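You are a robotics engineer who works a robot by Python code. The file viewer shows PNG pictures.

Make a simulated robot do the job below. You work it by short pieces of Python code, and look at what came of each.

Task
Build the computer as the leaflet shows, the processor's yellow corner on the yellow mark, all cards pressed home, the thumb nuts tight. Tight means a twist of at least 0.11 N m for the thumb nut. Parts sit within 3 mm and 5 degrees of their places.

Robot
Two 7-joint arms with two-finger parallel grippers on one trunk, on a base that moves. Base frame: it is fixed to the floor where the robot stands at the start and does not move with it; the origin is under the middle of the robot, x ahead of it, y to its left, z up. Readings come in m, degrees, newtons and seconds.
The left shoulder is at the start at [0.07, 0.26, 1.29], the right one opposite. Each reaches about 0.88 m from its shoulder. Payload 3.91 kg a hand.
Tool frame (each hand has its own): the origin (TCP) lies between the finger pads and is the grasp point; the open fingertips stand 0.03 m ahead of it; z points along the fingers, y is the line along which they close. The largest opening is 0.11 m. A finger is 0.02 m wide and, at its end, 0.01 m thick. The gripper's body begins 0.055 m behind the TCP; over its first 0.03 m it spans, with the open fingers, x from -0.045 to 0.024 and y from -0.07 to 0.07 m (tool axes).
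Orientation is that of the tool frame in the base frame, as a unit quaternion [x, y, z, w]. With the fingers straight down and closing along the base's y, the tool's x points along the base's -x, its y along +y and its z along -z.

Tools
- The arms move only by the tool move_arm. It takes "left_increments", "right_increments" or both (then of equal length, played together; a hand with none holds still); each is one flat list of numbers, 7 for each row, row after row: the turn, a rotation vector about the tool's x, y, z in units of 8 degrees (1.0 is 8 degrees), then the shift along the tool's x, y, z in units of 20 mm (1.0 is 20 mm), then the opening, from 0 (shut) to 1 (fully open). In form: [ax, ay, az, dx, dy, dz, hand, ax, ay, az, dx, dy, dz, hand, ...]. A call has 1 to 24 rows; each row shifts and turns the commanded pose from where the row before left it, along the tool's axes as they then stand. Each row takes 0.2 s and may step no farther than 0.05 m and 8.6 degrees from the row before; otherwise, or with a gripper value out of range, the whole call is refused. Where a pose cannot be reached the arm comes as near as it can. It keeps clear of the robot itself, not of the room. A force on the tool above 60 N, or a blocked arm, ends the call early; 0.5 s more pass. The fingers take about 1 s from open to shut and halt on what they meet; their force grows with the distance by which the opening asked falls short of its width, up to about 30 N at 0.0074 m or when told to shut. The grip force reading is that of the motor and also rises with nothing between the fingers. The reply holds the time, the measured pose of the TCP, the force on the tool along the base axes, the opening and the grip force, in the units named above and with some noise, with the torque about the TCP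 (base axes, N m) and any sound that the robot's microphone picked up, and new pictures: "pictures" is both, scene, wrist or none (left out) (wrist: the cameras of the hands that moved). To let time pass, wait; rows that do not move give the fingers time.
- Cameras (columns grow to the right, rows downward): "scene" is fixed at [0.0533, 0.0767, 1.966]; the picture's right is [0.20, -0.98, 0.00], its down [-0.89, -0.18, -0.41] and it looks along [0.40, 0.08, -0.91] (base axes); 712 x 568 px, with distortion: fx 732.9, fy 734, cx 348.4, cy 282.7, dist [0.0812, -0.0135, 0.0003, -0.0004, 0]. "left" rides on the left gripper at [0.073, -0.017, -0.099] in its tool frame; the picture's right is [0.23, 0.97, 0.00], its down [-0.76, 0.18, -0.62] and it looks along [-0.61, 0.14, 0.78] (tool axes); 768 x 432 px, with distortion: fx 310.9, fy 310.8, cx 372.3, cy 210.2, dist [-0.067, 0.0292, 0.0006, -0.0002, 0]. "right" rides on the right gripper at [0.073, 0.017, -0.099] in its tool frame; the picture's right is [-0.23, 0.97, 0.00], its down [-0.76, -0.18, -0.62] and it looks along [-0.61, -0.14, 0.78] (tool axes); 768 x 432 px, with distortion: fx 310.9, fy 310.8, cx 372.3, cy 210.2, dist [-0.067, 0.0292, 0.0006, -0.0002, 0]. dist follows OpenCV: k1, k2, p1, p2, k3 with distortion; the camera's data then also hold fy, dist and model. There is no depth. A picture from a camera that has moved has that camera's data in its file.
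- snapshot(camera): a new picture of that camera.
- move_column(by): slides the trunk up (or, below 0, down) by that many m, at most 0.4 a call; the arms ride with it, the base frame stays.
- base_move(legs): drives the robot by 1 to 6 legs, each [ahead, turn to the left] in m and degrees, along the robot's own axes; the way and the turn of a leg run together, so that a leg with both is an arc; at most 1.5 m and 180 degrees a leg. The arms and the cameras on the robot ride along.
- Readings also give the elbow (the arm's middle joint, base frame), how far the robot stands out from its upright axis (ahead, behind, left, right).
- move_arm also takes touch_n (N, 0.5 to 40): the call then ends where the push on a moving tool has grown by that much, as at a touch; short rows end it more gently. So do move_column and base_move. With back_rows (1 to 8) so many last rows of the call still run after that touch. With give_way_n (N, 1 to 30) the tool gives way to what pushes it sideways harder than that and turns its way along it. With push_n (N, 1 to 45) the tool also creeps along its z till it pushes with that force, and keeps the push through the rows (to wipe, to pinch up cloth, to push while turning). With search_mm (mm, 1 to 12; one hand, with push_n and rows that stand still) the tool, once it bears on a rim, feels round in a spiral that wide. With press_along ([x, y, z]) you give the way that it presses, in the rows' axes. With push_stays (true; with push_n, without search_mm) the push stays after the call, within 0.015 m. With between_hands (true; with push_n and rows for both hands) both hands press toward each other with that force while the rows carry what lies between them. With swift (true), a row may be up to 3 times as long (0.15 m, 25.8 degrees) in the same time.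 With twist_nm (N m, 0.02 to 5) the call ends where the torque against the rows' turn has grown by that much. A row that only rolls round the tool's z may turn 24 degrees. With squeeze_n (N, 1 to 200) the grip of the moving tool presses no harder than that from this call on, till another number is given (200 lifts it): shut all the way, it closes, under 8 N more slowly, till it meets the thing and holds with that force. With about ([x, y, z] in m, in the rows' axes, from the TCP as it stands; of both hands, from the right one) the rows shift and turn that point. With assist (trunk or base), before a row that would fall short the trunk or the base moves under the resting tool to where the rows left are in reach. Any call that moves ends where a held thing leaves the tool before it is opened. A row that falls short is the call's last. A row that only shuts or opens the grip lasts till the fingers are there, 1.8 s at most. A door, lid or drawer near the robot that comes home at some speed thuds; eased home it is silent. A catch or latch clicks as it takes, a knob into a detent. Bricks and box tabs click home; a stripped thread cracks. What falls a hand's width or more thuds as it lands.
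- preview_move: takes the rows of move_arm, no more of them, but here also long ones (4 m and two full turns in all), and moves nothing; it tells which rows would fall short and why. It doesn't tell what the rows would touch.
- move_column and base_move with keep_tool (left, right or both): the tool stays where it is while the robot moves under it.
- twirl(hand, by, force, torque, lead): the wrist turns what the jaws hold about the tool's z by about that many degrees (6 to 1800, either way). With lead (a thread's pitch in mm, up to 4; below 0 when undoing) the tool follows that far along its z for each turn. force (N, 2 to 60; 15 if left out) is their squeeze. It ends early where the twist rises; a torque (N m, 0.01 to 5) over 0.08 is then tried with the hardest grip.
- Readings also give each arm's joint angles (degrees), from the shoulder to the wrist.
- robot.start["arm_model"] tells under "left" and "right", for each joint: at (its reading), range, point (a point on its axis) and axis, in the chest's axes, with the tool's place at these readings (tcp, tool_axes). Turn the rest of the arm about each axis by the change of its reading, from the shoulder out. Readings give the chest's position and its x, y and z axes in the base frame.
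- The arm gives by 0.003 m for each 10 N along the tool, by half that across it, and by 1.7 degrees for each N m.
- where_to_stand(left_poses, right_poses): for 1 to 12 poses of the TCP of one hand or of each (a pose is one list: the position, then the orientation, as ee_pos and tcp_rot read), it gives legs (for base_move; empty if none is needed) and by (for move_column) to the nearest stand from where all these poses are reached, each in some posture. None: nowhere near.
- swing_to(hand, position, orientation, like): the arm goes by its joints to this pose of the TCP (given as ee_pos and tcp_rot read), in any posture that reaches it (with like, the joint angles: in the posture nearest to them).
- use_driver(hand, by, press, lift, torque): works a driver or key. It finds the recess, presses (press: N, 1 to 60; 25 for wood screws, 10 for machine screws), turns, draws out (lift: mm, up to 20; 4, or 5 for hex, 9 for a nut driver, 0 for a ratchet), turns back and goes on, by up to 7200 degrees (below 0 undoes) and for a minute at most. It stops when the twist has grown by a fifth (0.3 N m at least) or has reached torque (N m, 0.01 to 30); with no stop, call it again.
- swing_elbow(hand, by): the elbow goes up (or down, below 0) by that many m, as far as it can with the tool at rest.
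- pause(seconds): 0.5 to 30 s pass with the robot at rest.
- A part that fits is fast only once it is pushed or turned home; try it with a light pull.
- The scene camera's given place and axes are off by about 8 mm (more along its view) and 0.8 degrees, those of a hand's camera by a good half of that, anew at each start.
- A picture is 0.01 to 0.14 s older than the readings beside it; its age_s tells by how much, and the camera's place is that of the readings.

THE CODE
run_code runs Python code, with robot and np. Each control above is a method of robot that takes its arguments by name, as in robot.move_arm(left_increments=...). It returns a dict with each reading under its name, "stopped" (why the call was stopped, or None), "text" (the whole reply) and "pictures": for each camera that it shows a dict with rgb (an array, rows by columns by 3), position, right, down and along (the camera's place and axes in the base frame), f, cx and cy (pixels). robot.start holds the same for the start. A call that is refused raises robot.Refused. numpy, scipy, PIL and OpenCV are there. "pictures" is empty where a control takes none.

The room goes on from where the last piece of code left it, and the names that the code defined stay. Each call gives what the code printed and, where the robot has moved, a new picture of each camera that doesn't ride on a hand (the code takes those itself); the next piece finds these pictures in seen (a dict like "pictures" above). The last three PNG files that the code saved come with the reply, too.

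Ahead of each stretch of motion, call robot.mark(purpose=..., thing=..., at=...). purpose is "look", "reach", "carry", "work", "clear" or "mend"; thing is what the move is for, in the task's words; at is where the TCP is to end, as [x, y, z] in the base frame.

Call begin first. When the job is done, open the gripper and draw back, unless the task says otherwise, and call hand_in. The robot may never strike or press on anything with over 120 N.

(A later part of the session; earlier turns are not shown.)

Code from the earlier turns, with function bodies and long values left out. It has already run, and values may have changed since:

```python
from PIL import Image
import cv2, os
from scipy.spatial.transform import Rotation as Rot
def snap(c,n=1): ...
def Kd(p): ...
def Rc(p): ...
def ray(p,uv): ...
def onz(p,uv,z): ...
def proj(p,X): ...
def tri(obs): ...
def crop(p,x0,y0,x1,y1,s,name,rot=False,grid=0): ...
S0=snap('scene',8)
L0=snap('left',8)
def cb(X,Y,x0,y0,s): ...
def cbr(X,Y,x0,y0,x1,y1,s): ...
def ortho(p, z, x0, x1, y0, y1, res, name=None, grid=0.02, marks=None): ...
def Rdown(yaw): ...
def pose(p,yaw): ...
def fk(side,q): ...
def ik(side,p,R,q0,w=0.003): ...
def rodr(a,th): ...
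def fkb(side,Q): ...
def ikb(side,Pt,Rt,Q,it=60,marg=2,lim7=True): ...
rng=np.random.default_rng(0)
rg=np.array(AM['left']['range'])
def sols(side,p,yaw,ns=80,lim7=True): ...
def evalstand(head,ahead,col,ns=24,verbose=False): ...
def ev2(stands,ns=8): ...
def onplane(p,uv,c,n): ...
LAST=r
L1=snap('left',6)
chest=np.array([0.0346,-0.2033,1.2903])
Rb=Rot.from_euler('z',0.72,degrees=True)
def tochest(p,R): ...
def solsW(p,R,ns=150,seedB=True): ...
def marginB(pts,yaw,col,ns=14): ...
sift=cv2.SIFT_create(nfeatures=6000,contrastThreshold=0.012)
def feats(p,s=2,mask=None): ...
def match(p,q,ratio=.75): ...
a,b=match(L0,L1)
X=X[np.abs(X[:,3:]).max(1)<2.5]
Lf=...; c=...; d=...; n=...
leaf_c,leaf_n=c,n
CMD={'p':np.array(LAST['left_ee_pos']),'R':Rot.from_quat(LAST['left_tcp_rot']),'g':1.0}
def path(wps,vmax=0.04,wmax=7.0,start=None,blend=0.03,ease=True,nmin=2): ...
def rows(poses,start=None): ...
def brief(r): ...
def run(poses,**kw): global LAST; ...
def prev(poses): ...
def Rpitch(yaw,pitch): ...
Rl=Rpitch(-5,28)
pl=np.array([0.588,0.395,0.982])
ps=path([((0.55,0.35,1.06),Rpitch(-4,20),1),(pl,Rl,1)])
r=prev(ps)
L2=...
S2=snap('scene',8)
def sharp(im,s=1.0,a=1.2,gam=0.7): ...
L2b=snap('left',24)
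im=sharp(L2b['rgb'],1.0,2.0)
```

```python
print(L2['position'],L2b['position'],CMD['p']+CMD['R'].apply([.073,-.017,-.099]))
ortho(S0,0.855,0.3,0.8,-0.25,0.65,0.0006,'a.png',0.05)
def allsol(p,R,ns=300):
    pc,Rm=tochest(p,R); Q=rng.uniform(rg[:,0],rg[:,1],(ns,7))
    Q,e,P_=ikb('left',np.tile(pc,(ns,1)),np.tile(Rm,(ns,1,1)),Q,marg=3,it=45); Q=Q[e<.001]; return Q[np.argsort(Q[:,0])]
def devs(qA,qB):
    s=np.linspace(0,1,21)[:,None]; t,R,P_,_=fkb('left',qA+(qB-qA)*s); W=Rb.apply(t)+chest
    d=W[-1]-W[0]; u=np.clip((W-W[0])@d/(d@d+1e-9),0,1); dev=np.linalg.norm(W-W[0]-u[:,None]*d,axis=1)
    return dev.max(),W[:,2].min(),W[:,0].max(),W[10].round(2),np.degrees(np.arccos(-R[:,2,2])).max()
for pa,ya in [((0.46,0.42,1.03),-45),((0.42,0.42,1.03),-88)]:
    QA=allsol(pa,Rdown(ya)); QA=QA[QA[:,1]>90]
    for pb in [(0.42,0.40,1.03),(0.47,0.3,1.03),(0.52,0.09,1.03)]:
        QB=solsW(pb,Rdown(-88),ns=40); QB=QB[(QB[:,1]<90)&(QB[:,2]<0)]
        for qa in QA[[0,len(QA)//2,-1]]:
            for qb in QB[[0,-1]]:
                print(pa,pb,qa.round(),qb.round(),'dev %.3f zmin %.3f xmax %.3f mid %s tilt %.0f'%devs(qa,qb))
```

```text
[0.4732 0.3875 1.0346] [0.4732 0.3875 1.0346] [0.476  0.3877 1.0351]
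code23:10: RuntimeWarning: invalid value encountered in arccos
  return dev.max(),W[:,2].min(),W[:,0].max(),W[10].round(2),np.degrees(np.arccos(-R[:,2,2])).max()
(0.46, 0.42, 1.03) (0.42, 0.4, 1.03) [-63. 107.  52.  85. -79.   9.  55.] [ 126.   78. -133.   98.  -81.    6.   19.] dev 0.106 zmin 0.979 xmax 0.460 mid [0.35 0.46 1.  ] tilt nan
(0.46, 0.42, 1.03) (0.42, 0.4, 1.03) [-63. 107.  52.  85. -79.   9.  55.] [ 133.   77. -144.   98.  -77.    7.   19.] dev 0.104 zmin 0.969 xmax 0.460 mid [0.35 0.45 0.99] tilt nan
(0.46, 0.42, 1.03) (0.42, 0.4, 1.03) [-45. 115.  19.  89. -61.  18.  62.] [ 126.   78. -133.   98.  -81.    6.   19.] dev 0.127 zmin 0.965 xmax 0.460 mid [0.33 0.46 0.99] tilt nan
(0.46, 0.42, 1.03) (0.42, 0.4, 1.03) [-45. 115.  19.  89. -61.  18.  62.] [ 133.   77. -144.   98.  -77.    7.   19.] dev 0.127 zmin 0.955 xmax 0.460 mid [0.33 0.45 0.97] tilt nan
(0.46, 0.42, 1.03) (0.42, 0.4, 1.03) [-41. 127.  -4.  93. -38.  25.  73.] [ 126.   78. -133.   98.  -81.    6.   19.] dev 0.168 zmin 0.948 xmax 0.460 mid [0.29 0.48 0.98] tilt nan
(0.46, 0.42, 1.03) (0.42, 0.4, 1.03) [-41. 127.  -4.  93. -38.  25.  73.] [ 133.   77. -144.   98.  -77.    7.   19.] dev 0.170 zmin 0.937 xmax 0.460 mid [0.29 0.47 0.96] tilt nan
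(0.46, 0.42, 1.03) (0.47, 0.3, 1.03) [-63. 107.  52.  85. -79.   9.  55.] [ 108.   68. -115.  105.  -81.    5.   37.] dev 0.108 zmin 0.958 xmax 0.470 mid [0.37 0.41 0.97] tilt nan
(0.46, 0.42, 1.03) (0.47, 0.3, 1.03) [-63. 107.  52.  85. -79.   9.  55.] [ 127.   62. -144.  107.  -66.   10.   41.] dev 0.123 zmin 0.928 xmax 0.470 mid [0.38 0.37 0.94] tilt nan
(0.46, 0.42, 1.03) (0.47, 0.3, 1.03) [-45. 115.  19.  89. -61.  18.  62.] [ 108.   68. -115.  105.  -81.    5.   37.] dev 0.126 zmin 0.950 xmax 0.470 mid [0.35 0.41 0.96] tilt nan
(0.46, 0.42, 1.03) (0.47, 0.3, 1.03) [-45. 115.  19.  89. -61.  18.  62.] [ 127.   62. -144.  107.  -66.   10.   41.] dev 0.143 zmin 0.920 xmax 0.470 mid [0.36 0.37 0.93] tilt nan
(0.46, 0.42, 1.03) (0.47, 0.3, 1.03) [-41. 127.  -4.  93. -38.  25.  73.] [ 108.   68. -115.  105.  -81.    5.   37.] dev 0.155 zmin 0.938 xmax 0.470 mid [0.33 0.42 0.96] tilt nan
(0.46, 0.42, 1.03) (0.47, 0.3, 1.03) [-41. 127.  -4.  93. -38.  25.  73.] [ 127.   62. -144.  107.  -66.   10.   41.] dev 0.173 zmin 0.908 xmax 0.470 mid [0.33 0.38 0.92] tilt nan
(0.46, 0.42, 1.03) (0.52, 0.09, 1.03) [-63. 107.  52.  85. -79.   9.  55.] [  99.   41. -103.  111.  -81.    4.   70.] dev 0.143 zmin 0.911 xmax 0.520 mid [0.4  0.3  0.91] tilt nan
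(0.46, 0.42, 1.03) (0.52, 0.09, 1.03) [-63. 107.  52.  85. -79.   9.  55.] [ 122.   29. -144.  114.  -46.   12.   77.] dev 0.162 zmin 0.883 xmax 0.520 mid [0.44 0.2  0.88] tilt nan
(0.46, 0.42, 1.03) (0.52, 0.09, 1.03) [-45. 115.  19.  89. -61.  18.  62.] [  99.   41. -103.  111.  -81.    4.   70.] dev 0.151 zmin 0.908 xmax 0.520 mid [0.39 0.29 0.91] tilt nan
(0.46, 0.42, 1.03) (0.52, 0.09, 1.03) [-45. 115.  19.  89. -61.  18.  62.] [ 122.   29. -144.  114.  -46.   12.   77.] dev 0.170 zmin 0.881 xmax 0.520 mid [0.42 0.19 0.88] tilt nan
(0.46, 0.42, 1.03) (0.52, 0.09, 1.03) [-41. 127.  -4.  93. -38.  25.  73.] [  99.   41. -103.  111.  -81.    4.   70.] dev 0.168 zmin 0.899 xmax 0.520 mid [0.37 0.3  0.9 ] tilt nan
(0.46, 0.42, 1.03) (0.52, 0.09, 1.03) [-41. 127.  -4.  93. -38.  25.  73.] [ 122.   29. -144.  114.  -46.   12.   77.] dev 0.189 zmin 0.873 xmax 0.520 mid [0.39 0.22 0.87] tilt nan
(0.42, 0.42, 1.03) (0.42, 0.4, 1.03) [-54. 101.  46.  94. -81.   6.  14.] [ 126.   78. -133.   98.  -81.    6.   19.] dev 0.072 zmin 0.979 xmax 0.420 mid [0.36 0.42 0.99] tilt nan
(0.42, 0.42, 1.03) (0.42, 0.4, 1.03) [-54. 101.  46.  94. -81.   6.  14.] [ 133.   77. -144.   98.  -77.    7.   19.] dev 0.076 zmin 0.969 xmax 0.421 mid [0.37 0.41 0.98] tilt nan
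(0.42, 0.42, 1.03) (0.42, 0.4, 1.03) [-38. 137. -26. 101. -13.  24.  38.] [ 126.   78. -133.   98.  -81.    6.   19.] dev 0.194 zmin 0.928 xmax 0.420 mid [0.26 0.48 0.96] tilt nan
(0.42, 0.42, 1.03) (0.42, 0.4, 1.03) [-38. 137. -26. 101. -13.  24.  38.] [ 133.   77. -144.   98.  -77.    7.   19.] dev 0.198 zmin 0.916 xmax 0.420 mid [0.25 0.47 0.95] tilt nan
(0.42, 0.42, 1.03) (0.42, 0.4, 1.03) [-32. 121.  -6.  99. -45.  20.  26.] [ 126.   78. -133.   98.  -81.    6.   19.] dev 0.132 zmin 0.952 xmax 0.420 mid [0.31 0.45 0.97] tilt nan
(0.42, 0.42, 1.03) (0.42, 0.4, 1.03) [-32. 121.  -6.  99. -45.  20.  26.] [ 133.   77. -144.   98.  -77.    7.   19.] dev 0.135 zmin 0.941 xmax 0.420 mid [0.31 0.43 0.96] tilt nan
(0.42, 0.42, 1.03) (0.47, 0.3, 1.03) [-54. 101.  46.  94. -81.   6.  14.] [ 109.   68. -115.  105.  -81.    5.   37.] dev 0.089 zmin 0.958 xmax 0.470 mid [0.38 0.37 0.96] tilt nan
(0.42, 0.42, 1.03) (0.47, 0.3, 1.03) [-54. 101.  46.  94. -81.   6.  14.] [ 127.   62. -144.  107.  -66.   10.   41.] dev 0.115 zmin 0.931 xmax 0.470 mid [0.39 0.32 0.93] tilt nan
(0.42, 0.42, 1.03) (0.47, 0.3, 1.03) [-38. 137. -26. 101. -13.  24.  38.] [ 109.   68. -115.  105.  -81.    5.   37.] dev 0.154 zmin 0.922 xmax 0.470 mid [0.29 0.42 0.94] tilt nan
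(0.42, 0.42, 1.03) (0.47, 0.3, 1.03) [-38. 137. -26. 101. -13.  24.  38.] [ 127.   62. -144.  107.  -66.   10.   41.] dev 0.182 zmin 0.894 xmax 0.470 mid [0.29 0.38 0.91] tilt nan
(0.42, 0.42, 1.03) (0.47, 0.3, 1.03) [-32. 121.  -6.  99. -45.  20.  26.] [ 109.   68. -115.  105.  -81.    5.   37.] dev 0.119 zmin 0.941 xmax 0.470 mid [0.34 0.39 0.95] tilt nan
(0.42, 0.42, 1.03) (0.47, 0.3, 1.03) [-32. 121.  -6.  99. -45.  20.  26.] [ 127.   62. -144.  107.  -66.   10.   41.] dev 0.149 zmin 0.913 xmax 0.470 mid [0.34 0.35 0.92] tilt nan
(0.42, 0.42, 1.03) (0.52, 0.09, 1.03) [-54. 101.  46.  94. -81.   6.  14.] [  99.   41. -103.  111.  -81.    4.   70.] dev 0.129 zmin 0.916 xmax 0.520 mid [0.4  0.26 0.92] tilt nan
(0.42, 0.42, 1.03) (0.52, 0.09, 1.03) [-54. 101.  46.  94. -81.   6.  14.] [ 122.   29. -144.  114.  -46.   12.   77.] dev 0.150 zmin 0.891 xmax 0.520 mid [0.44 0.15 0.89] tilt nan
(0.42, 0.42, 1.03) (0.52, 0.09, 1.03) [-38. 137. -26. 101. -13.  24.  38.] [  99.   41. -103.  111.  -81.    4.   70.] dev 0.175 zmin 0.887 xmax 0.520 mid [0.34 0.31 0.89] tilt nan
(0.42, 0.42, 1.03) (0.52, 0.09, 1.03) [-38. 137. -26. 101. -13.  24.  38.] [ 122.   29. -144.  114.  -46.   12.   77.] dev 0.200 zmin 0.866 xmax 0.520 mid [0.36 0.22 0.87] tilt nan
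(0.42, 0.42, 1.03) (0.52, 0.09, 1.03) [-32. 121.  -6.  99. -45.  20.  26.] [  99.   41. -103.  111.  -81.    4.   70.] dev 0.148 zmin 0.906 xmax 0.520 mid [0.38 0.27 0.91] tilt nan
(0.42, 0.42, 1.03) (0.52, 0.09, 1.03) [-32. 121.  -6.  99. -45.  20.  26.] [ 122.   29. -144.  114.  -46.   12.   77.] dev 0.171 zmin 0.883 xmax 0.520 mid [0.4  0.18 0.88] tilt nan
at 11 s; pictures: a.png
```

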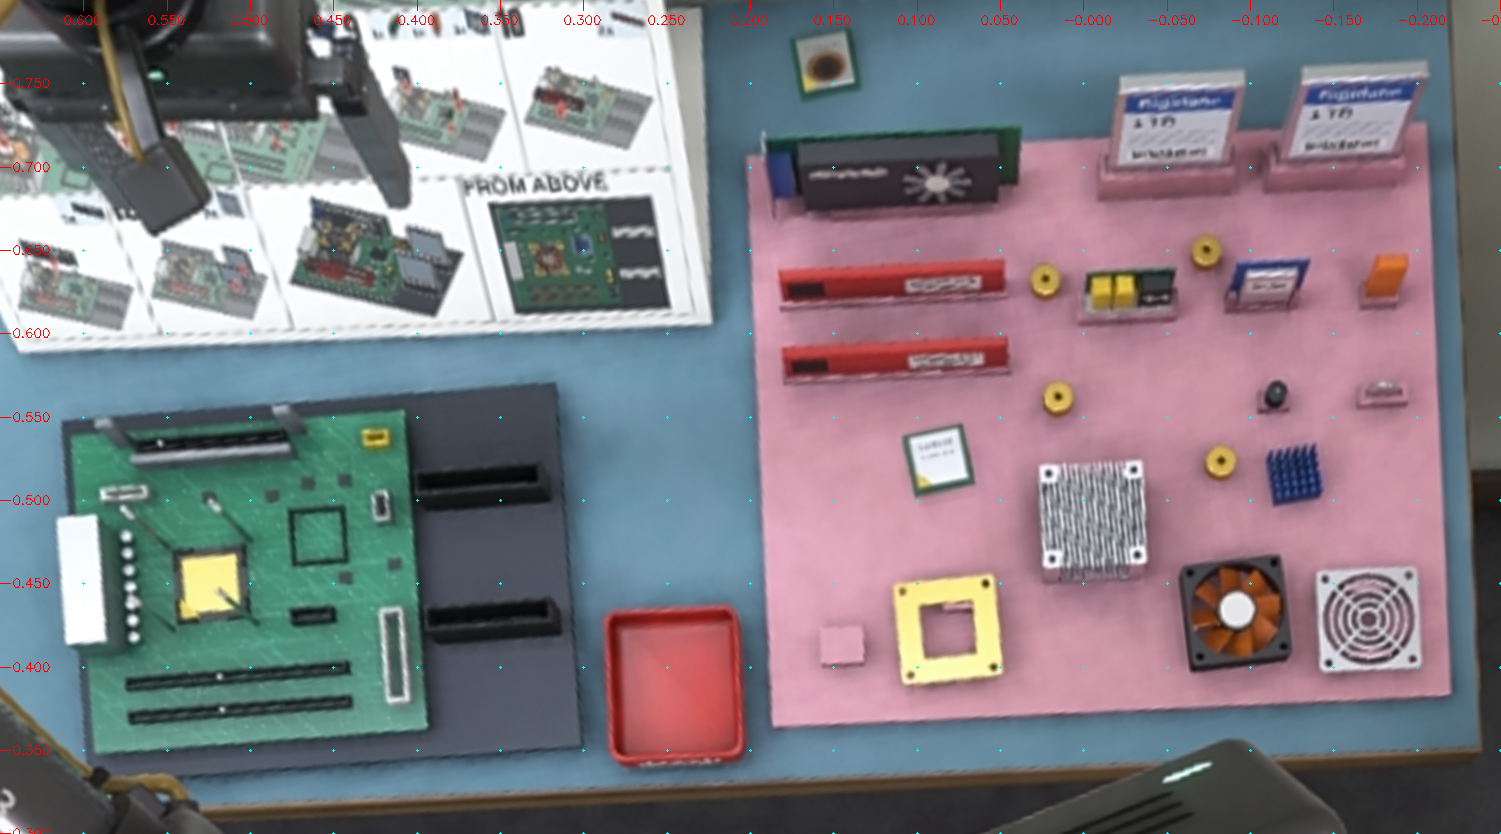

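```python
pa=np.array([0.42,0.45,1.12])
QA=allsol(pa,Rdown(-5)); QA=QA[QA[:,1]>90]
for pb in [(0.43,0.33,1.04),(0.45,0.2,1.03),(0.48,0.15,1.0)]:
    QB=solsW(pb,Rdown(-85),ns=40); QB=QB[(QB[:,1]<90)&(QB[:,2]<0)]
    for qa in QA[[0,len(QA)//2,-1]]:
        for qb in QB[[0]]:
            print(pb,qa.round(),qb.round(),'dev %.3f zmin %.3f xmax %.3f mid %s tilt %.0f'%devs(qa,qb))
ps=path([(pa,Rdown(-5),1)]); r=prev(ps)
if 'every row' in r['text']:
    robot.mark(purpose='reach',thing='processor',at=list(pa))
    run(ps)
    L3=snap('left',8)
    crop(L3,150,0,650,260,3,'a.png',rot=True)
    print(L3['position'],CMD['p']+CMD['R'].apply([.073,-.017,-.099]))
```

```text
(0.43, 0.33, 1.04) [-30. 144. -36.  97.  -9.  38. 120.] [ 122.   74. -127.  109.  -81.    5.   37.] dev 0.208 zmin 0.939 xmax 0.430 mid [0.26 0.44 0.97] tilt nan
(0.43, 0.33, 1.04) [-23. 133. -21.  95. -36.  35. 109.] [ 122.   74. -127.  109.  -81.    5.   37.] dev 0.172 zmin 0.958 xmax 0.430 mid [0.29 0.42 0.98] tilt nan
(0.43, 0.33, 1.04) [-21. 121.  -4.  92. -61.  28.  98.] [ 122.   74. -127.  109.  -81.    5.   37.] dev 0.137 zmin 0.976 xmax 0.430 mid [0.32 0.41 0.99] tilt nan
(0.45, 0.2, 1.03) [-30. 144. -36.  97.  -9.  38. 120.] [ 104.   61. -109.  122.  -81.    3.   64.] dev 0.193 zmin 0.933 xmax 0.450 mid [0.29 0.36 0.95] tilt nan
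(0.45, 0.2, 1.03) [-23. 133. -21.  95. -36.  35. 109.] [ 104.   61. -109.  122.  -81.    3.   64.] dev 0.164 zmin 0.949 xmax 0.450 mid [0.32 0.35 0.96] tilt nan
(0.45, 0.2, 1.03) [-21. 121.  -4.  92. -61.  28.  98.] [ 104.   61. -109.  122.  -81.    3.   64.] dev 0.136 zmin 0.964 xmax 0.450 mid [0.35 0.34 0.97] tilt nan
(0.48, 0.15, 1.0) [-30. 144. -36.  97.  -9.  38. 120.] [  95.   52. -102.  117.  -81.   -1.   68.] dev 0.204 zmin 0.904 xmax 0.480 mid [0.31 0.35 0.93] tilt nan
(0.48, 0.15, 1.0) [-23. 133. -21.  95. -36.  35. 109.] [  95.   52. -102.  117.  -81.   -1.   68.] dev 0.176 zmin 0.921 xmax 0.480 mid [0.33 0.34 0.94] tilt nan
(0.48, 0.15, 1.0) [-21. 121.  -4.  92. -61.  28.  98.] [  95.   52. -102.  117.  -81.   -1.   68.] dev 0.150 zmin 0.935 xmax 0.480 mid [0.36 0.32 0.95] tilt nan
7 rows: every row is in reach
t 13.1 pos [0.4169 0.4497 1.1204] err mm [-3.1 -0.3  0.4] rot err [-0.24 -0.22  0.07] F [-0.7, -0.1, 0.2] T [-0.02, 0.01, 0.0] w 0.1096 gf 0.0
   q [-19.9, 117.8, 0.6, 91.4, -67.4, 25.7, 96.1] chest z 1.2904 stopped: None
   | left joints allow a turn about the tool's z of: [290.0, -80.0]
[0.3412 0.4399 1.2205] [0.3458 0.4394 1.219 ]
at 13 s; pictures: scene, a.png
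```

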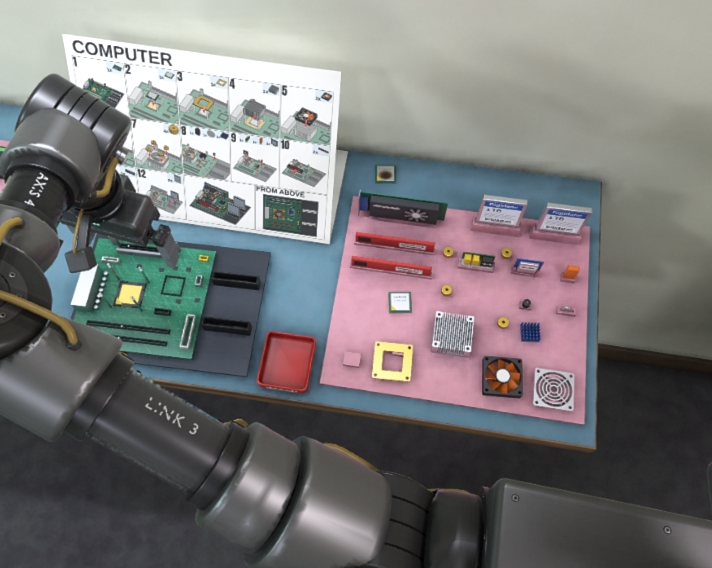

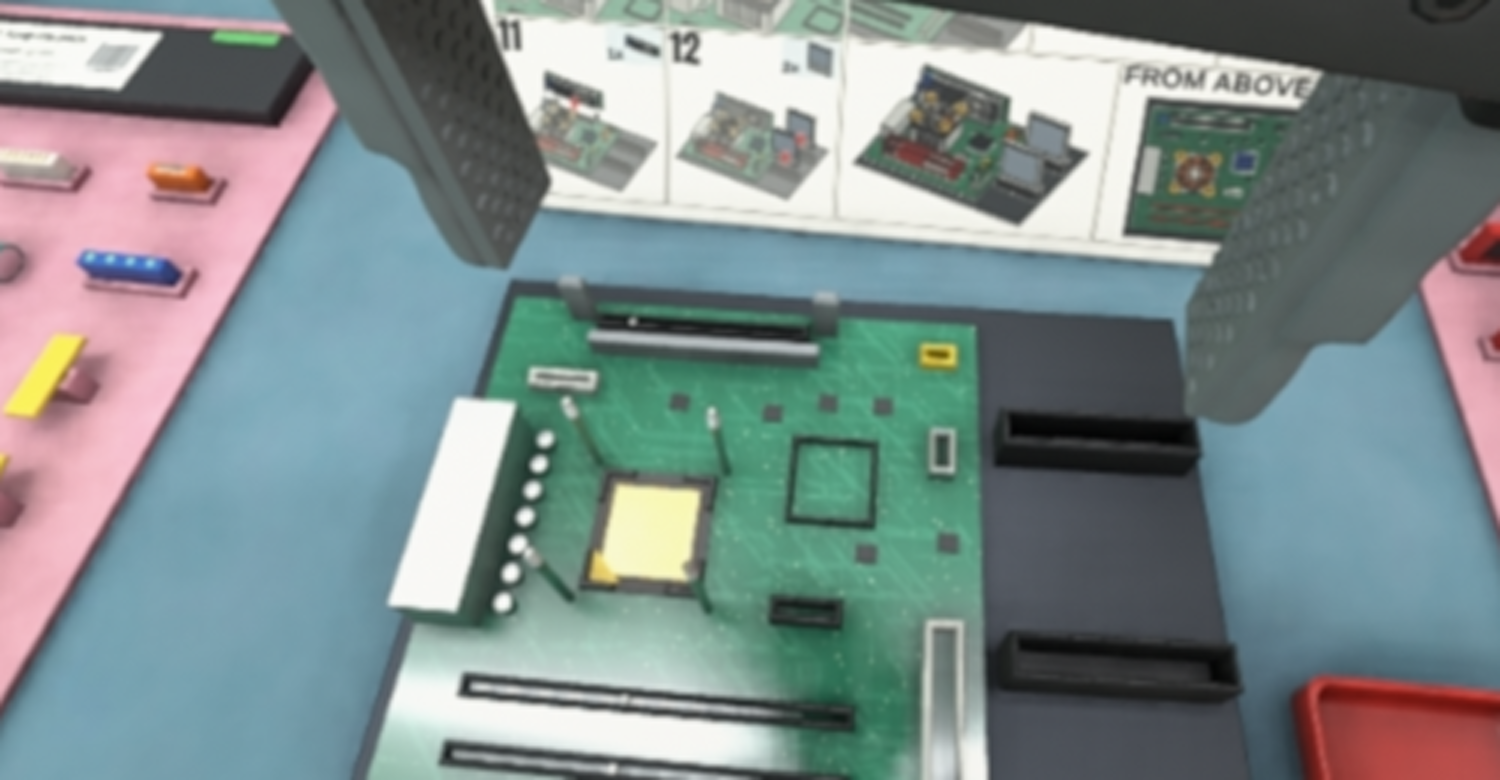

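```python
qa=np.array(LAST['left_joint angles'])
robot.mark(purpose='reach',thing='processor',at=[0.47,0.14,1.03])
for pb in [(0.47,0.14,1.03),(0.44,0.25,1.02),(0.42,0.36,1.02),(0.41,0.41,1.02)]:
    QB=solsW(pb,Rdown(-82),ns=60); QB=QB[(QB[:,1]<90)&(QB[:,2]<0)]; qb=QB[len(QB)//6]
    print(pb,qb.round(),'dev %.3f zmin %.3f xmax %.3f mid %s tilt %.0f'%devs(qa,qb))
    try:
        robot.mark(purpose='reach',thing='processor',at=list(pb))
        r=robot.swing_to(hand='left',position=list(pb),orientation=[float(v) for v in Rdown(-82).as_quat()],like=[float(v) for v in qb])
        LAST=r; CMD.update(p=np.array(pb),R=Rdown(-82)); brief(r); break
    except robot.Refused as e: print('refused',e)
```

```text
(0.47, 0.14, 1.03) [ 104.   51. -109.  122.  -78.    3.   77.] dev 0.136 zmin 0.954 xmax 0.470 mid [0.38 0.3  0.96] tilt nan
t 17.7 pos [0.4713 0.14   1.0292] err mm [ 1.3  0.  -0.8] rot err [-0.24 -0.1   0.03] F [0.1, 0.2, -0.7] T [0.01, 0.02, -0.04] w 0.1096 gf 0.0
   q [101.9, 51.5, -107.6, 121.4, -79.0, 2.1, 76.3] chest z 1.2961 stopped: None
at 18 s; pictures: scene
```

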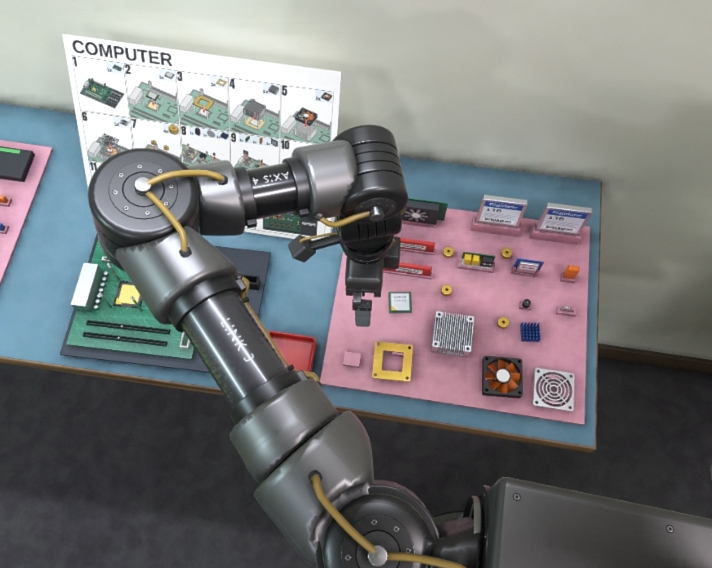

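```python
VIEWS={}
def look(name,n=8):
    p=snap('left',n); p['cmd']=dict(p=CMD['p'].copy(),R=CMD['R'],g=CMD['g']); p['meas']={k:v for k,v in LAST.items() if k!='pictures'}; VIEWS[name]=p; return p
L4=look('L4')
crop(L4,0,0,768,320,2,'a.png',rot=True)
def tcp_from_cam(p):
    Rm=Rc(p); return Rm
Rct=Rdown(0).as_matrix().T@Rc(L0)   # camera axes in the tool frame (given)
print(Rct)
for p,c in [(L4,CMD)]:
    Rt=Rot.from_matrix(Rc(p)@Rct.T); print((Rt*c['R'].inv()).as_rotvec(degrees=True), p['position']-Rt.apply([.073,-.017,-.099])-c['p'])
```

```text
[[ 0.2279 -0.7601 -0.6085]
 [ 0.9737  0.1779  0.1424]
 [ 0.     -0.625   0.7806]]
[-0.1188  0.0217  0.0525] [ 0.0008 -0.0001 -0.0004]
at 18 s; pictures: a.png
```

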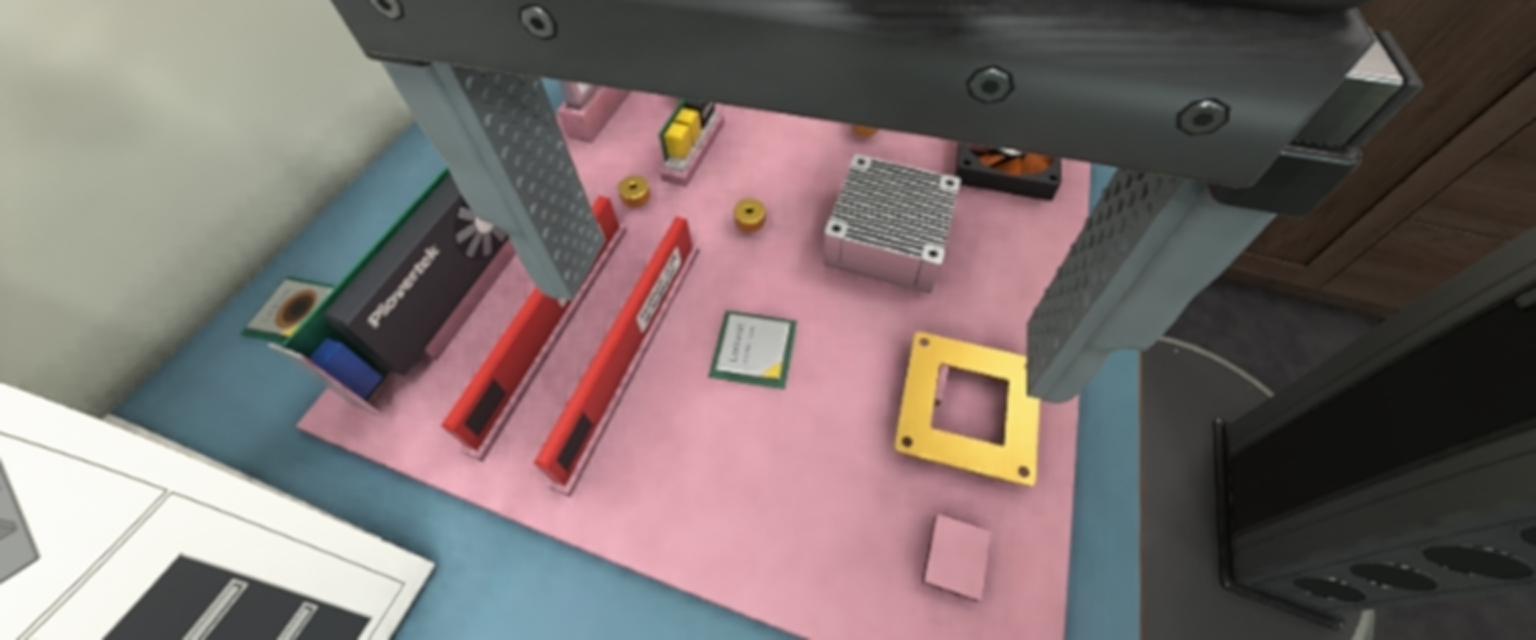

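```python
cam0=dict(L0); cam0.update(position=np.array([.073,-.017,-.099]),right=Rct[:,0],down=Rct[:,1],along=Rct[:,2])
w=0.1096/2
T=np.array([[sx*.01,sy*w,.03] for sy in (1,-1) for sx in (1,-1)])
uv=proj(cam0,T); print(uv)
def show(p,box,s,name,pts=None,lines=None,rot=False,grid=10,gam=1.0,sh=0):
    x0,y0,x1,y1=[int(v) for v in box]; im=p['rgb'] if isinstance(p,dict) else p
    x0=max(x0,0);y0=max(y0,0);x1=min(x1,im.shape[1]);y1=min(y1,im.shape[0])
    if sh or gam!=1: im=sharp(im,1.0,sh,gam)
    c=cv2.resize(im[y0:y1,x0:x1],None,fx=s,fy=s,interpolation=cv2.INTER_CUBIC)
    if rot: c=c[::-1,::-1]
    c=np.ascontiguousarray(c); H,W=c.shape[:2]
    def f(u):
        a=np.array([(u[0]-x0+.5)*s-.5,(u[1]-y0+.5)*s-.5])
        if rot: a=np.array([W-1,H-1])-a
        return (int(round(a[0])),int(round(a[1])))
    if grid:
        for x in range((x0+grid-1)//grid*grid,x1,grid):
            X=f((x,y0))[0]; cv2.line(c,(X,0),(X,8),(255,0,0),1); cv2.putText(c,str(x),(X-12,20),0,.4,(255,0,0),1)
        for y in range((y0+grid-1)//grid*grid,y1,grid):
            Y=f((x0,y))[1]; cv2.line(c,(0,Y),(8,Y),(255,0,0),1); cv2.putText(c,str(y),(10,Y+4),0,.4,(255,0,0),1)
    for u in (np.reshape(pts,(-1,2)) if pts is not None else []): cv2.drawMarker(c,f(u),(255,0,255),0,9,1)
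    cols=[(0,255,255),(255,0,255),(255,128,0),(0,255,0)]
    for i,l in enumerate(lines or []):
        col=cols[0]
        if isinstance(l,tuple): l,col=l[0],cols[l[1]]
        cv2.polylines(c,[np.array([f(u) for u in l])],False,col,1,cv2.LINE_AA)
    if name: Image.fromarray(c).save(name)
    return c
a=show(L4,(450,140,530,230),8,None,uv,sh=1); b=show(L4,(200,100,280,190),8,None,uv,sh=1)
Image.fromarray(np.hstack([b,a])).save('a.png')
```

```text
[[486.8422 169.0737]
 [469.8599 201.1081]
 [254.9656 119.7819]
 [254.77   159.0807]]
at 18 s; pictures: a.png
```

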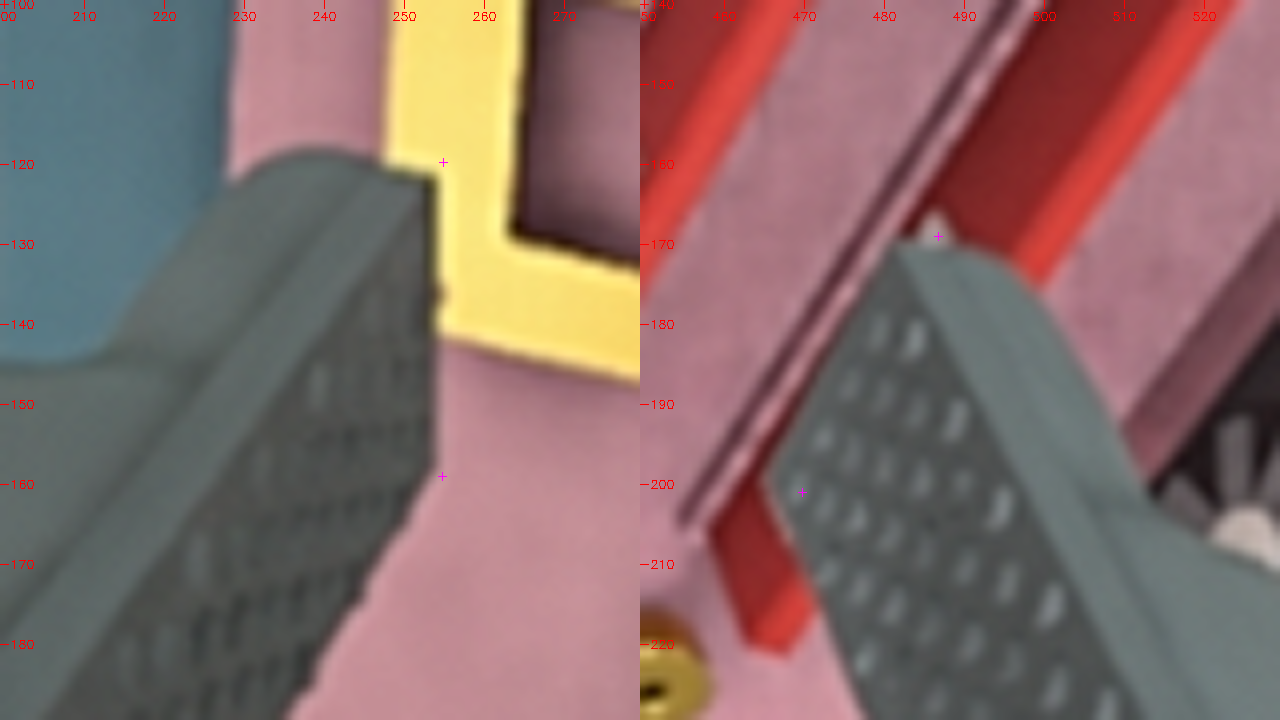

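```python
from scipy.sparse import lil_matrix
CAMOFF=np.array([.073,-.017,-.099])
def gmask(w,cam=None):
    cam=cam or cam0
    m=np.full((432,768),255,np.uint8)
    cv2.fillPoly(m,[np.array([[50,275],[150,215],[420,250],[590,275],[640,380],[660,432],[0,432],[0,390]])],0)
    for sy in (1,-1):
        pts=[[sx*.013,sy*(w/2+d),z] for sx in(1,-1) for d,z in [(-.002,.033),(.013,.033),(.024,0.0),(-.002,-.055),(.03,-.055)]]
        cv2.fillConvexPoly(m,cv2.convexHull(proj(cam,pts).astype(np.int32)),0)
    return m
def projfast(p,W):
    C=(W-p['position'])@Rc(p); K,d=Kd(p); z=np.maximum(C[:,2],1e-6)
    x=C[:,0]/z; y=C[:,1]/z; r2=x*x+y*y; g=1+d[0]*r2+d[1]*r2**2+d[4]*r2**3
    u=K[0,0]*(x*g+2*d[2]*x*y+d[3]*(r2+2*x*x))+K[0,2]; v=K[1,1]*(y*g+d[2]*(r2+2*y*y)+2*d[3]*x*y)+K[1,2]
    bad=(C[:,2]<=0.01)|(r2>3); u[bad]=-999; return np.c_[u,v]
def rect(p,o,e1,e2,n1,n2,res):
    J,I=np.meshgrid(np.arange(n1),np.arange(n2)); W=(o+res*(J[...,None]*e1+I[...,None]*e2)).reshape(-1,3)
    uv=projfast(p,W).reshape(n2,n1,2).astype(np.float32)
    g=cv2.remap(cv2.cvtColor(p['rgb'],cv2.COLOR_RGB2GRAY).astype(np.float32),uv[...,0],uv[...,1],cv2.INTER_CUBIC)
    mk=p.get('mask',np.full(p['rgb'].shape[:2],255,np.uint8))
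    return g,cv2.remap(mk,uv[...,0],uv[...,1],cv2.INTER_NEAREST)
def tracks_plane(views,names,ref,o,e1,e2,n1,n2,res,hw=11,sr=14,nmax=120,thr=.88,blur=1.0):
    Rr={k:rect(views[k],o,e1,e2,n1,n2,res) for k in names}
    Rr={k:(cv2.GaussianBlur(g,(0,0),blur),m) for k,(g,m) in Rr.items()}
    g,m=Rr[ref]; me=cv2.erode(m,np.ones((2*hw+3,2*hw+3),np.uint8),borderValue=0)
    c=cv2.goodFeaturesToTrack(g,nmax,0.004,hw,mask=me,blockSize=9)
    out=[]
    if c is None: return out
    for j,i in c.reshape(-1,2).astype(int):
        t=g[i-hw:i+hw+1,j-hw:j+hw+1]; W=lambda a,b:o+res*(a*e1+b*e2)
        tr={ref:projfast(views[ref],W(j,i)[None])[0]}
        for k in names:
            if k==ref: continue
            h,mm=Rr[k]; a0,b0=max(j-hw-sr,0),max(i-hw-sr,0); s=h[b0:i+hw+sr+1,a0:j+hw+sr+1]
            cc=cv2.matchTemplate(s,t,cv2.TM_CCOEFF_NORMED); b,a=np.unravel_index(cc.argmax(),cc.shape)
            if cc.max()<thr or a==0 or b==0 or a==cc.shape[1]-1 or b==cc.shape[0]-1: continue
            if mm[b0+b:b0+b+2*hw+1,a0+a:a0+a+2*hw+1].min()==0: continue
            q=cc[b-1:b+2,a-1:a+2]; gx=np.array([q[1,2]-q[1,0],q[2,1]-q[0,1]])/2
            hxy=(q[2,2]+q[0,0]-q[0,2]-q[2,0])/4; H=np.array([[q[1,2]+q[1,0]-2*q[1,1],hxy],[hxy,q[2,1]+q[0,1]-2*q[1,1]]])
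            ev=np.linalg.eigvalsh(-H)
            if ev[0]<0.12*ev[1] or ev[0]<=0: continue
            d=-np.linalg.solve(H,gx)
            if np.abs(d).max()>1: continue
            tr[k]=projfast(views[k],W(a0+a+hw+d[0],b0+b+hw+d[1])[None])[0]
        if len(tr)>1: out.append((W(j,i),tr))
    return out
for k,p in dict(L0=L0,L1=L1,L2=L2b,L3=L3).items(): VIEWS[k]=p
for p in VIEWS.values(): p['mask']=gmask(.11)
m=np.full((568,712),255,np.uint8); cv2.fillPoly(m,[np.array([[0,0],[200,0],[250,190],[130,190],[100,120],[0,150]]),np.array([[0,220],[100,360],[200,480],[0,568]])],0); S0['mask']=m
VIEWS['S']=S0
ex,ey,ez=np.eye(3)
e1=np.cross(ez,leaf_n); e1/=np.linalg.norm(e1); e2=np.cross(leaf_n,e1); print(e1,e2)
TR=[]
for ref in ('L2','L1'):
    t=tracks_plane(VIEWS,['L0','L1','L2','L3','S'],ref,leaf_c-0.2*e1-0.11*e2,e1,e2,500,330,0.0008,sr=22,blur=1.3); TR+=t; print(len(t))
t=tracks_plane(VIEWS,['L0','L1','L3','S'],'L3',np.array([0.33,0.2,0.859]),ex,ey,330,520,0.0008,sr=20,hw=9); TR+=t; print(len(t))
t=tracks_plane(VIEWS,['L0','L1','L4','S'],'L4',np.array([0.33,-0.22,0.855]),ex,ey,580,600,0.0008,sr=20); TR+=t; print(len(t))
from collections import Counter; print(Counter(tuple(sorted(t[1])) for t in TR))
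```

```text
[ 0.0229 -0.9997  0.    ] [0.5033 0.0115 0.864 ]
98
97
74
44
Counter({('L0', 'L1', 'L2', 'L3', 'S'): 49, ('L0', 'L1', 'L3', 'S'): 25, ('L3', 'S'): 24, ('L0', 'L1', 'S'): 20, ('L0', 'L1', 'L2', 'L3'): 19, ('L0', 'L1', 'L2', 'S'): 18, ('L1', 'S'): 16, ('L0', 'L2'): 15, ('L1', 'L2'): 13, ('L0', 'L1'): 12, ('L1', 'L4'): 12, ('L0', 'L1', 'L4', 'S'): 9, ('L0', 'L3'): 8, ('L0', 'L3', 'S'): 8, ('L0', 'L4'): 8, ('L1', 'L2', 'L3'): 6, ('L1', 'L2', 'S'): 6, ('L4', 'S'): 6, ('L0', 'L1', 'L3'): 5, ('L1', 'L3', 'S'): 5, ('L0', 'L1', 'L4'): 5, ('L0', 'L2', 'S'): 4, ('L1', 'L4', 'S'): 4, ('L0', 'L1', 'L2'): 3, ('L0', 'L2', 'L3'): 3, ('L2', 'S'): 3, ('L0', 'L2', 'L3', 'S'): 3, ('L1', 'L3'): 3, ('L2', 'L3', 'S'): 1})
at 18 s; pictures: none, as the robot has not moved
```

```python
U,_,Vt=np.linalg.svd(Rct); Rct=U@Vt
def toolpose(p):
    Rt=Rot.from_matrix(Rc(p)@Rct.T); return p['position']-Rt.apply(CAMOFF),Rt
def setcam(p,pos,Rm):
    q=dict(p); q.update(position=np.array(pos),right=Rm[:,0],down=Rm[:,1],along=Rm[:,2]); return q
def handcam(p,mount,dv=np.zeros(6),tp=None):
    t,Rt=tp or toolpose(p); t=t+dv[:3]; Rt=Rot.from_rotvec(dv[3:])*Rt
    q=setcam(p,t+Rt.apply(CAMOFF+mount[:3]),(Rt*Rot.from_rotvec(mount[3:])).as_matrix()@Rct); q['tcp']=t; q['Rt']=Rt; return q
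def scenecam(p,d):
    U,_,Vt=np.linalg.svd(Rc(p)); return setcam(p,p['position']+d[:3],Rot.from_rotvec(d[3:]).as_matrix()@(U@Vt))
FOBS=[((1,.0548),(481.7,170.0)),((-1,.0548),(464.7,199.8)),((1,-.0548),(254.0,121.8)),((-1,-.0548),(254.0,159.0))]
def BA(TR,names,sp=0.0005,sr=0.0015,x0=None,its=12,fobs=True,verbose=True):
    hv=[k for k in names if k!='S']; nc=14+6*len(hv)
    x=np.zeros(nc); x[12]=.0095; x[13]=.03
    if x0 is not None: x[:14]=x0[:14]
    TP={k:toolpose(VIEWS[k]) for k in hv}
    X=np.array([t[0] for t in TR]).copy()
    ob={k:(np.array([i for i,t in enumerate(TR) if k in t[1]],int),np.array([t[1][k] for t in TR if k in t[1]]).reshape(-1,2)) for k in names}
    def cam(x,k): return scenecam(VIEWS['S'],x[6:12]) if k=='S' else handcam(VIEWS[k],x[:6],x[14+6*hv.index(k):20+6*hv.index(k)],TP[k])
    def fres(x):
        c=handcam(cam0,x[:6],tp=(np.zeros(3),Rot.identity()))
        return ((projfast(c,np.array([[s*x[12],y,x[13]] for (s,y),_ in FOBS]))-np.array([u for _,u in FOBS]))/0.6).ravel()*(1 if fobs else 0)
    sig=np.r_[[.004]*3,[.008]*3,[.008]*3,[.014]*3,.001,.001,np.tile([sp]*3+[sr]*3,len(hv))]; mu=np.zeros(nc); mu[12]=.0095; mu[13]=.03
    N=len(X)
    for it in range(its):
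        A=np.diag(1/sig**2); b=-(x-mu)/sig**2; B=np.zeros((N,nc,3)); D=np.tile(np.eye(3)/0.03**2,(N,1,1)); g=-(X-np.array([t[0] for t in TR]))/0.03**2
        r0=fres(x); Jf=np.array([(fres(x+1e-6*np.eye(nc)[i])-r0)/1e-6 if i<14 else 0*r0 for i in range(nc)]).T; A+=Jf.T@Jf; b-=Jf.T@r0
        st={}
        for k in names:
            idx,uv=ob[k]
            if len(idx)==0: continue
            c=cam(x,k); u0=projfast(c,X[idx]); r=u0-uv; rn=np.linalg.norm(r,axis=1); st[k]=rn
            sc=max(0.3,4*0.6**it); w=1/0.25**2/(1+(rn/sc)**2)**2
            cols=list(range(6,12)) if k=='S' else list(range(6))+list(range(14+6*hv.index(k),20+6*hv.index(k)))
            Jc=np.stack([(projfast(cam(x+1e-6*np.eye(nc)[i],k),X[idx])-u0)/1e-6 for i in cols],-1)
            Jp=np.stack([(projfast(c,X[idx]+1e-6*e)-u0)/1e-6 for e in np.eye(3)],-1)
            A[np.ix_(cols,cols)]+=np.einsum('n,nai,naj->ij',w,Jc,Jc); b[cols]-=np.einsum('n,nai,na->i',w,Jc,r)
            B[np.ix_(idx,cols)]+=np.einsum('n,nai,naj->nij',w,Jc,Jp); D[idx]+=np.einsum('n,nai,naj->nij',w,Jp,Jp); g[idx]-=np.einsum('n,nai,na->ni',w,Jp,r)
        Di=np.linalg.inv(D); BD=B@Di; S_=A-np.einsum('nij,nkj->ik',BD,B); dx=np.linalg.solve(S_,b-np.einsum('nij,nj->i',BD,g))
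        X+=np.einsum('nij,nj->ni',Di,g-np.einsum('nij,i->nj',B,dx)); x+=dx
    sd=np.sqrt(np.diag(np.linalg.inv(S_)))
    if verbose:
        f=lambda v:np.r_[v[:3]*1000,np.degrees(v[3:6])].round(2)
        print('mount',f(x[:6]),'+-',f(sd[:6])); print('scene',f(x[6:12]),'med',np.median(st['S']).round(2) if 'S' in st else ''); print('finger',x[12:14],(fres(x)*.6).round(1))
        for i,k in enumerate(hv): print(k,f(x[14+6*i:20+6*i]),len(ob[k][0]),'med',np.median(st[k]).round(2) if k in st else '')
    return x,X,{k:cam(x,k) for k in names}
xba,X,CAM=BA(TR,['L0','L1','L2','L3','L4','S'])
MOUNT=xba[:6]
for nm,sel in [('board',(X[:,0]<.55)&(X[:,1]>.4)&(X[:,1]<.6)),('mat',(X[:,1]<.19))]:
    print(nm,np.sort(X[sel,2]).round(4))
```

```text
mount [ 2.47  0.33 -2.35 -0.23 -0.17 -0.18] +- [0.34 0.28 0.78 0.07 0.1  0.09]
scene [ -7.3  -10.05   8.49   0.41   0.34   0.21] med 0.07
finger [0.0097 0.0301] [-0.8 -0.1  0.3  0.5  0.2 -0.  -0.  -0. ]
L0 [-0.08 -0.36  0.16 -0.06  0.03 -0.03] 214 med 0.07
L1 [-0.54 -0.22  0.83  0.03  0.01  0.01] 230 med 0.07
L2 [-0.79  0.14 -0.99 -0.01  0.02  0.01] 143 med 0.05
L3 [ 1.21  0.15 -0.29  0.02 -0.08  0.02] 159 med 0.06
L4 [ 0.48  0.22 -0.17  0.03 -0.02  0.01] 44 med 0.03
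board [0.8586 0.8597 0.86   0.86   0.8601 0.8602 0.8603 0.8609 0.8626 0.8631 0.8642 0.8644 0.8645 0.8646 0.8647 0.8647 0.8648 0.8648 0.8649 0.865  0.8651 0.8651 0.8653 0.8653
 0.8654 0.8654 0.8654 0.8654 0.8655 0.8655 0.8656 0.8658 0.8658 0.866  0.8662 0.8663 0.8663 0.8663 0.8664 0.8664 0.8668 0.867  0.867  0.867  0.8671 0.8672 0.8673 0.8675
 0.8684 0.8704 0.8709 0.8709 0.8709 0.8713 0.8713 0.8716 0.8719 0.872  0.8722 0.8728 0.8741 0.875  0.8785 0.8906 0.8915 0.9142 0.9163]
mat [0.8326 0.8406 0.8457 0.8493 0.8496 0.8499 0.8501 0.8507 0.852  0.8522 0.8536 0.8541 0.8545 0.8545 0.8548 0.855  0.8553 0.8555 0.8566 0.8566 0.8567 0.8573 0.8577 0.8577
 0.8577 0.8578 0.8585 0.8595 0.8596 0.8602 0.8619 0.8635 0.864  0.8641 0.8644 0.8655 0.8661 0.8704 0.8723 0.8747 0.8814]
at 18 s; pictures: none, as the robot has not moved
```

```python
def orthos(cams,z,c,half,res,name,grid=0.01,marks=None,sh=0.0,polys=None,gam=1.0,yaw=0):
    hx,hy=(half,half) if np.isscalar(half) else half
    ims=[]; zs=z if np.ndim(z) else [z]*len(cams)
    for p,zz in zip(cams,zs):
        q=dict(p)
        if sh or gam!=1: q['rgb']=sharp(p['rgb'],1.0,sh,gam)
        x1,y1=c[0]+hx,c[1]+hy
        im=np.ascontiguousarray(ortho(q,zz,c[0]-hx,x1,c[1]-hy,y1,res))
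        f=lambda m:(int(round((y1-m[1])/res)),int(round((x1-m[0])/res)))
        if grid:
            for xx in np.arange(np.ceil((c[0]-hx)/grid)*grid,x1,grid):
                r=f((xx,y1))[1]; cv2.line(im,(0,r),(8,r),(255,0,0),1); cv2.putText(im,'%d'%round(xx*1000),(10,r+4),0,.4,(255,0,0),1)
            for yy in np.arange(np.ceil((c[1]-hy)/grid)*grid,y1,grid):
                r=f((x1,yy))[0]; cv2.line(im,(r,0),(r,8),(255,0,0),1); cv2.putText(im,'%d'%round(yy*1000),(r-12,20),0,.4,(255,0,0),1)
        for m in (marks if marks is not None else []): cv2.drawMarker(im,f(m),(255,0,255),0,11,1)
        for pl in (polys or []): cv2.polylines(im,[np.array([f(m) for m in pl])],True,(0,255,255),1,cv2.LINE_AA)
        ims.append(im)
    n=len(ims)
    out=np.hstack(ims) if n<4 else np.vstack([np.hstack(ims[:n//2]),np.hstack(ims[n//2:n//2*2])])
    Image.fromarray(out).save(name)
orthos([CAM['L4'],CAM['S']],0.857,(0.515,0.08),0.035,0.0001,'a.png',sh=1)
orthos([CAM['L3'],CAM['S']],0.869,(0.445,0.52),0.04,0.00011,'b.png',sh=1)
show(L4,(360,110,425,175),14,'c.png',rot=True,sh=1);
```

```text
at 18 s; pictures: a.png, b.png, c.png
```

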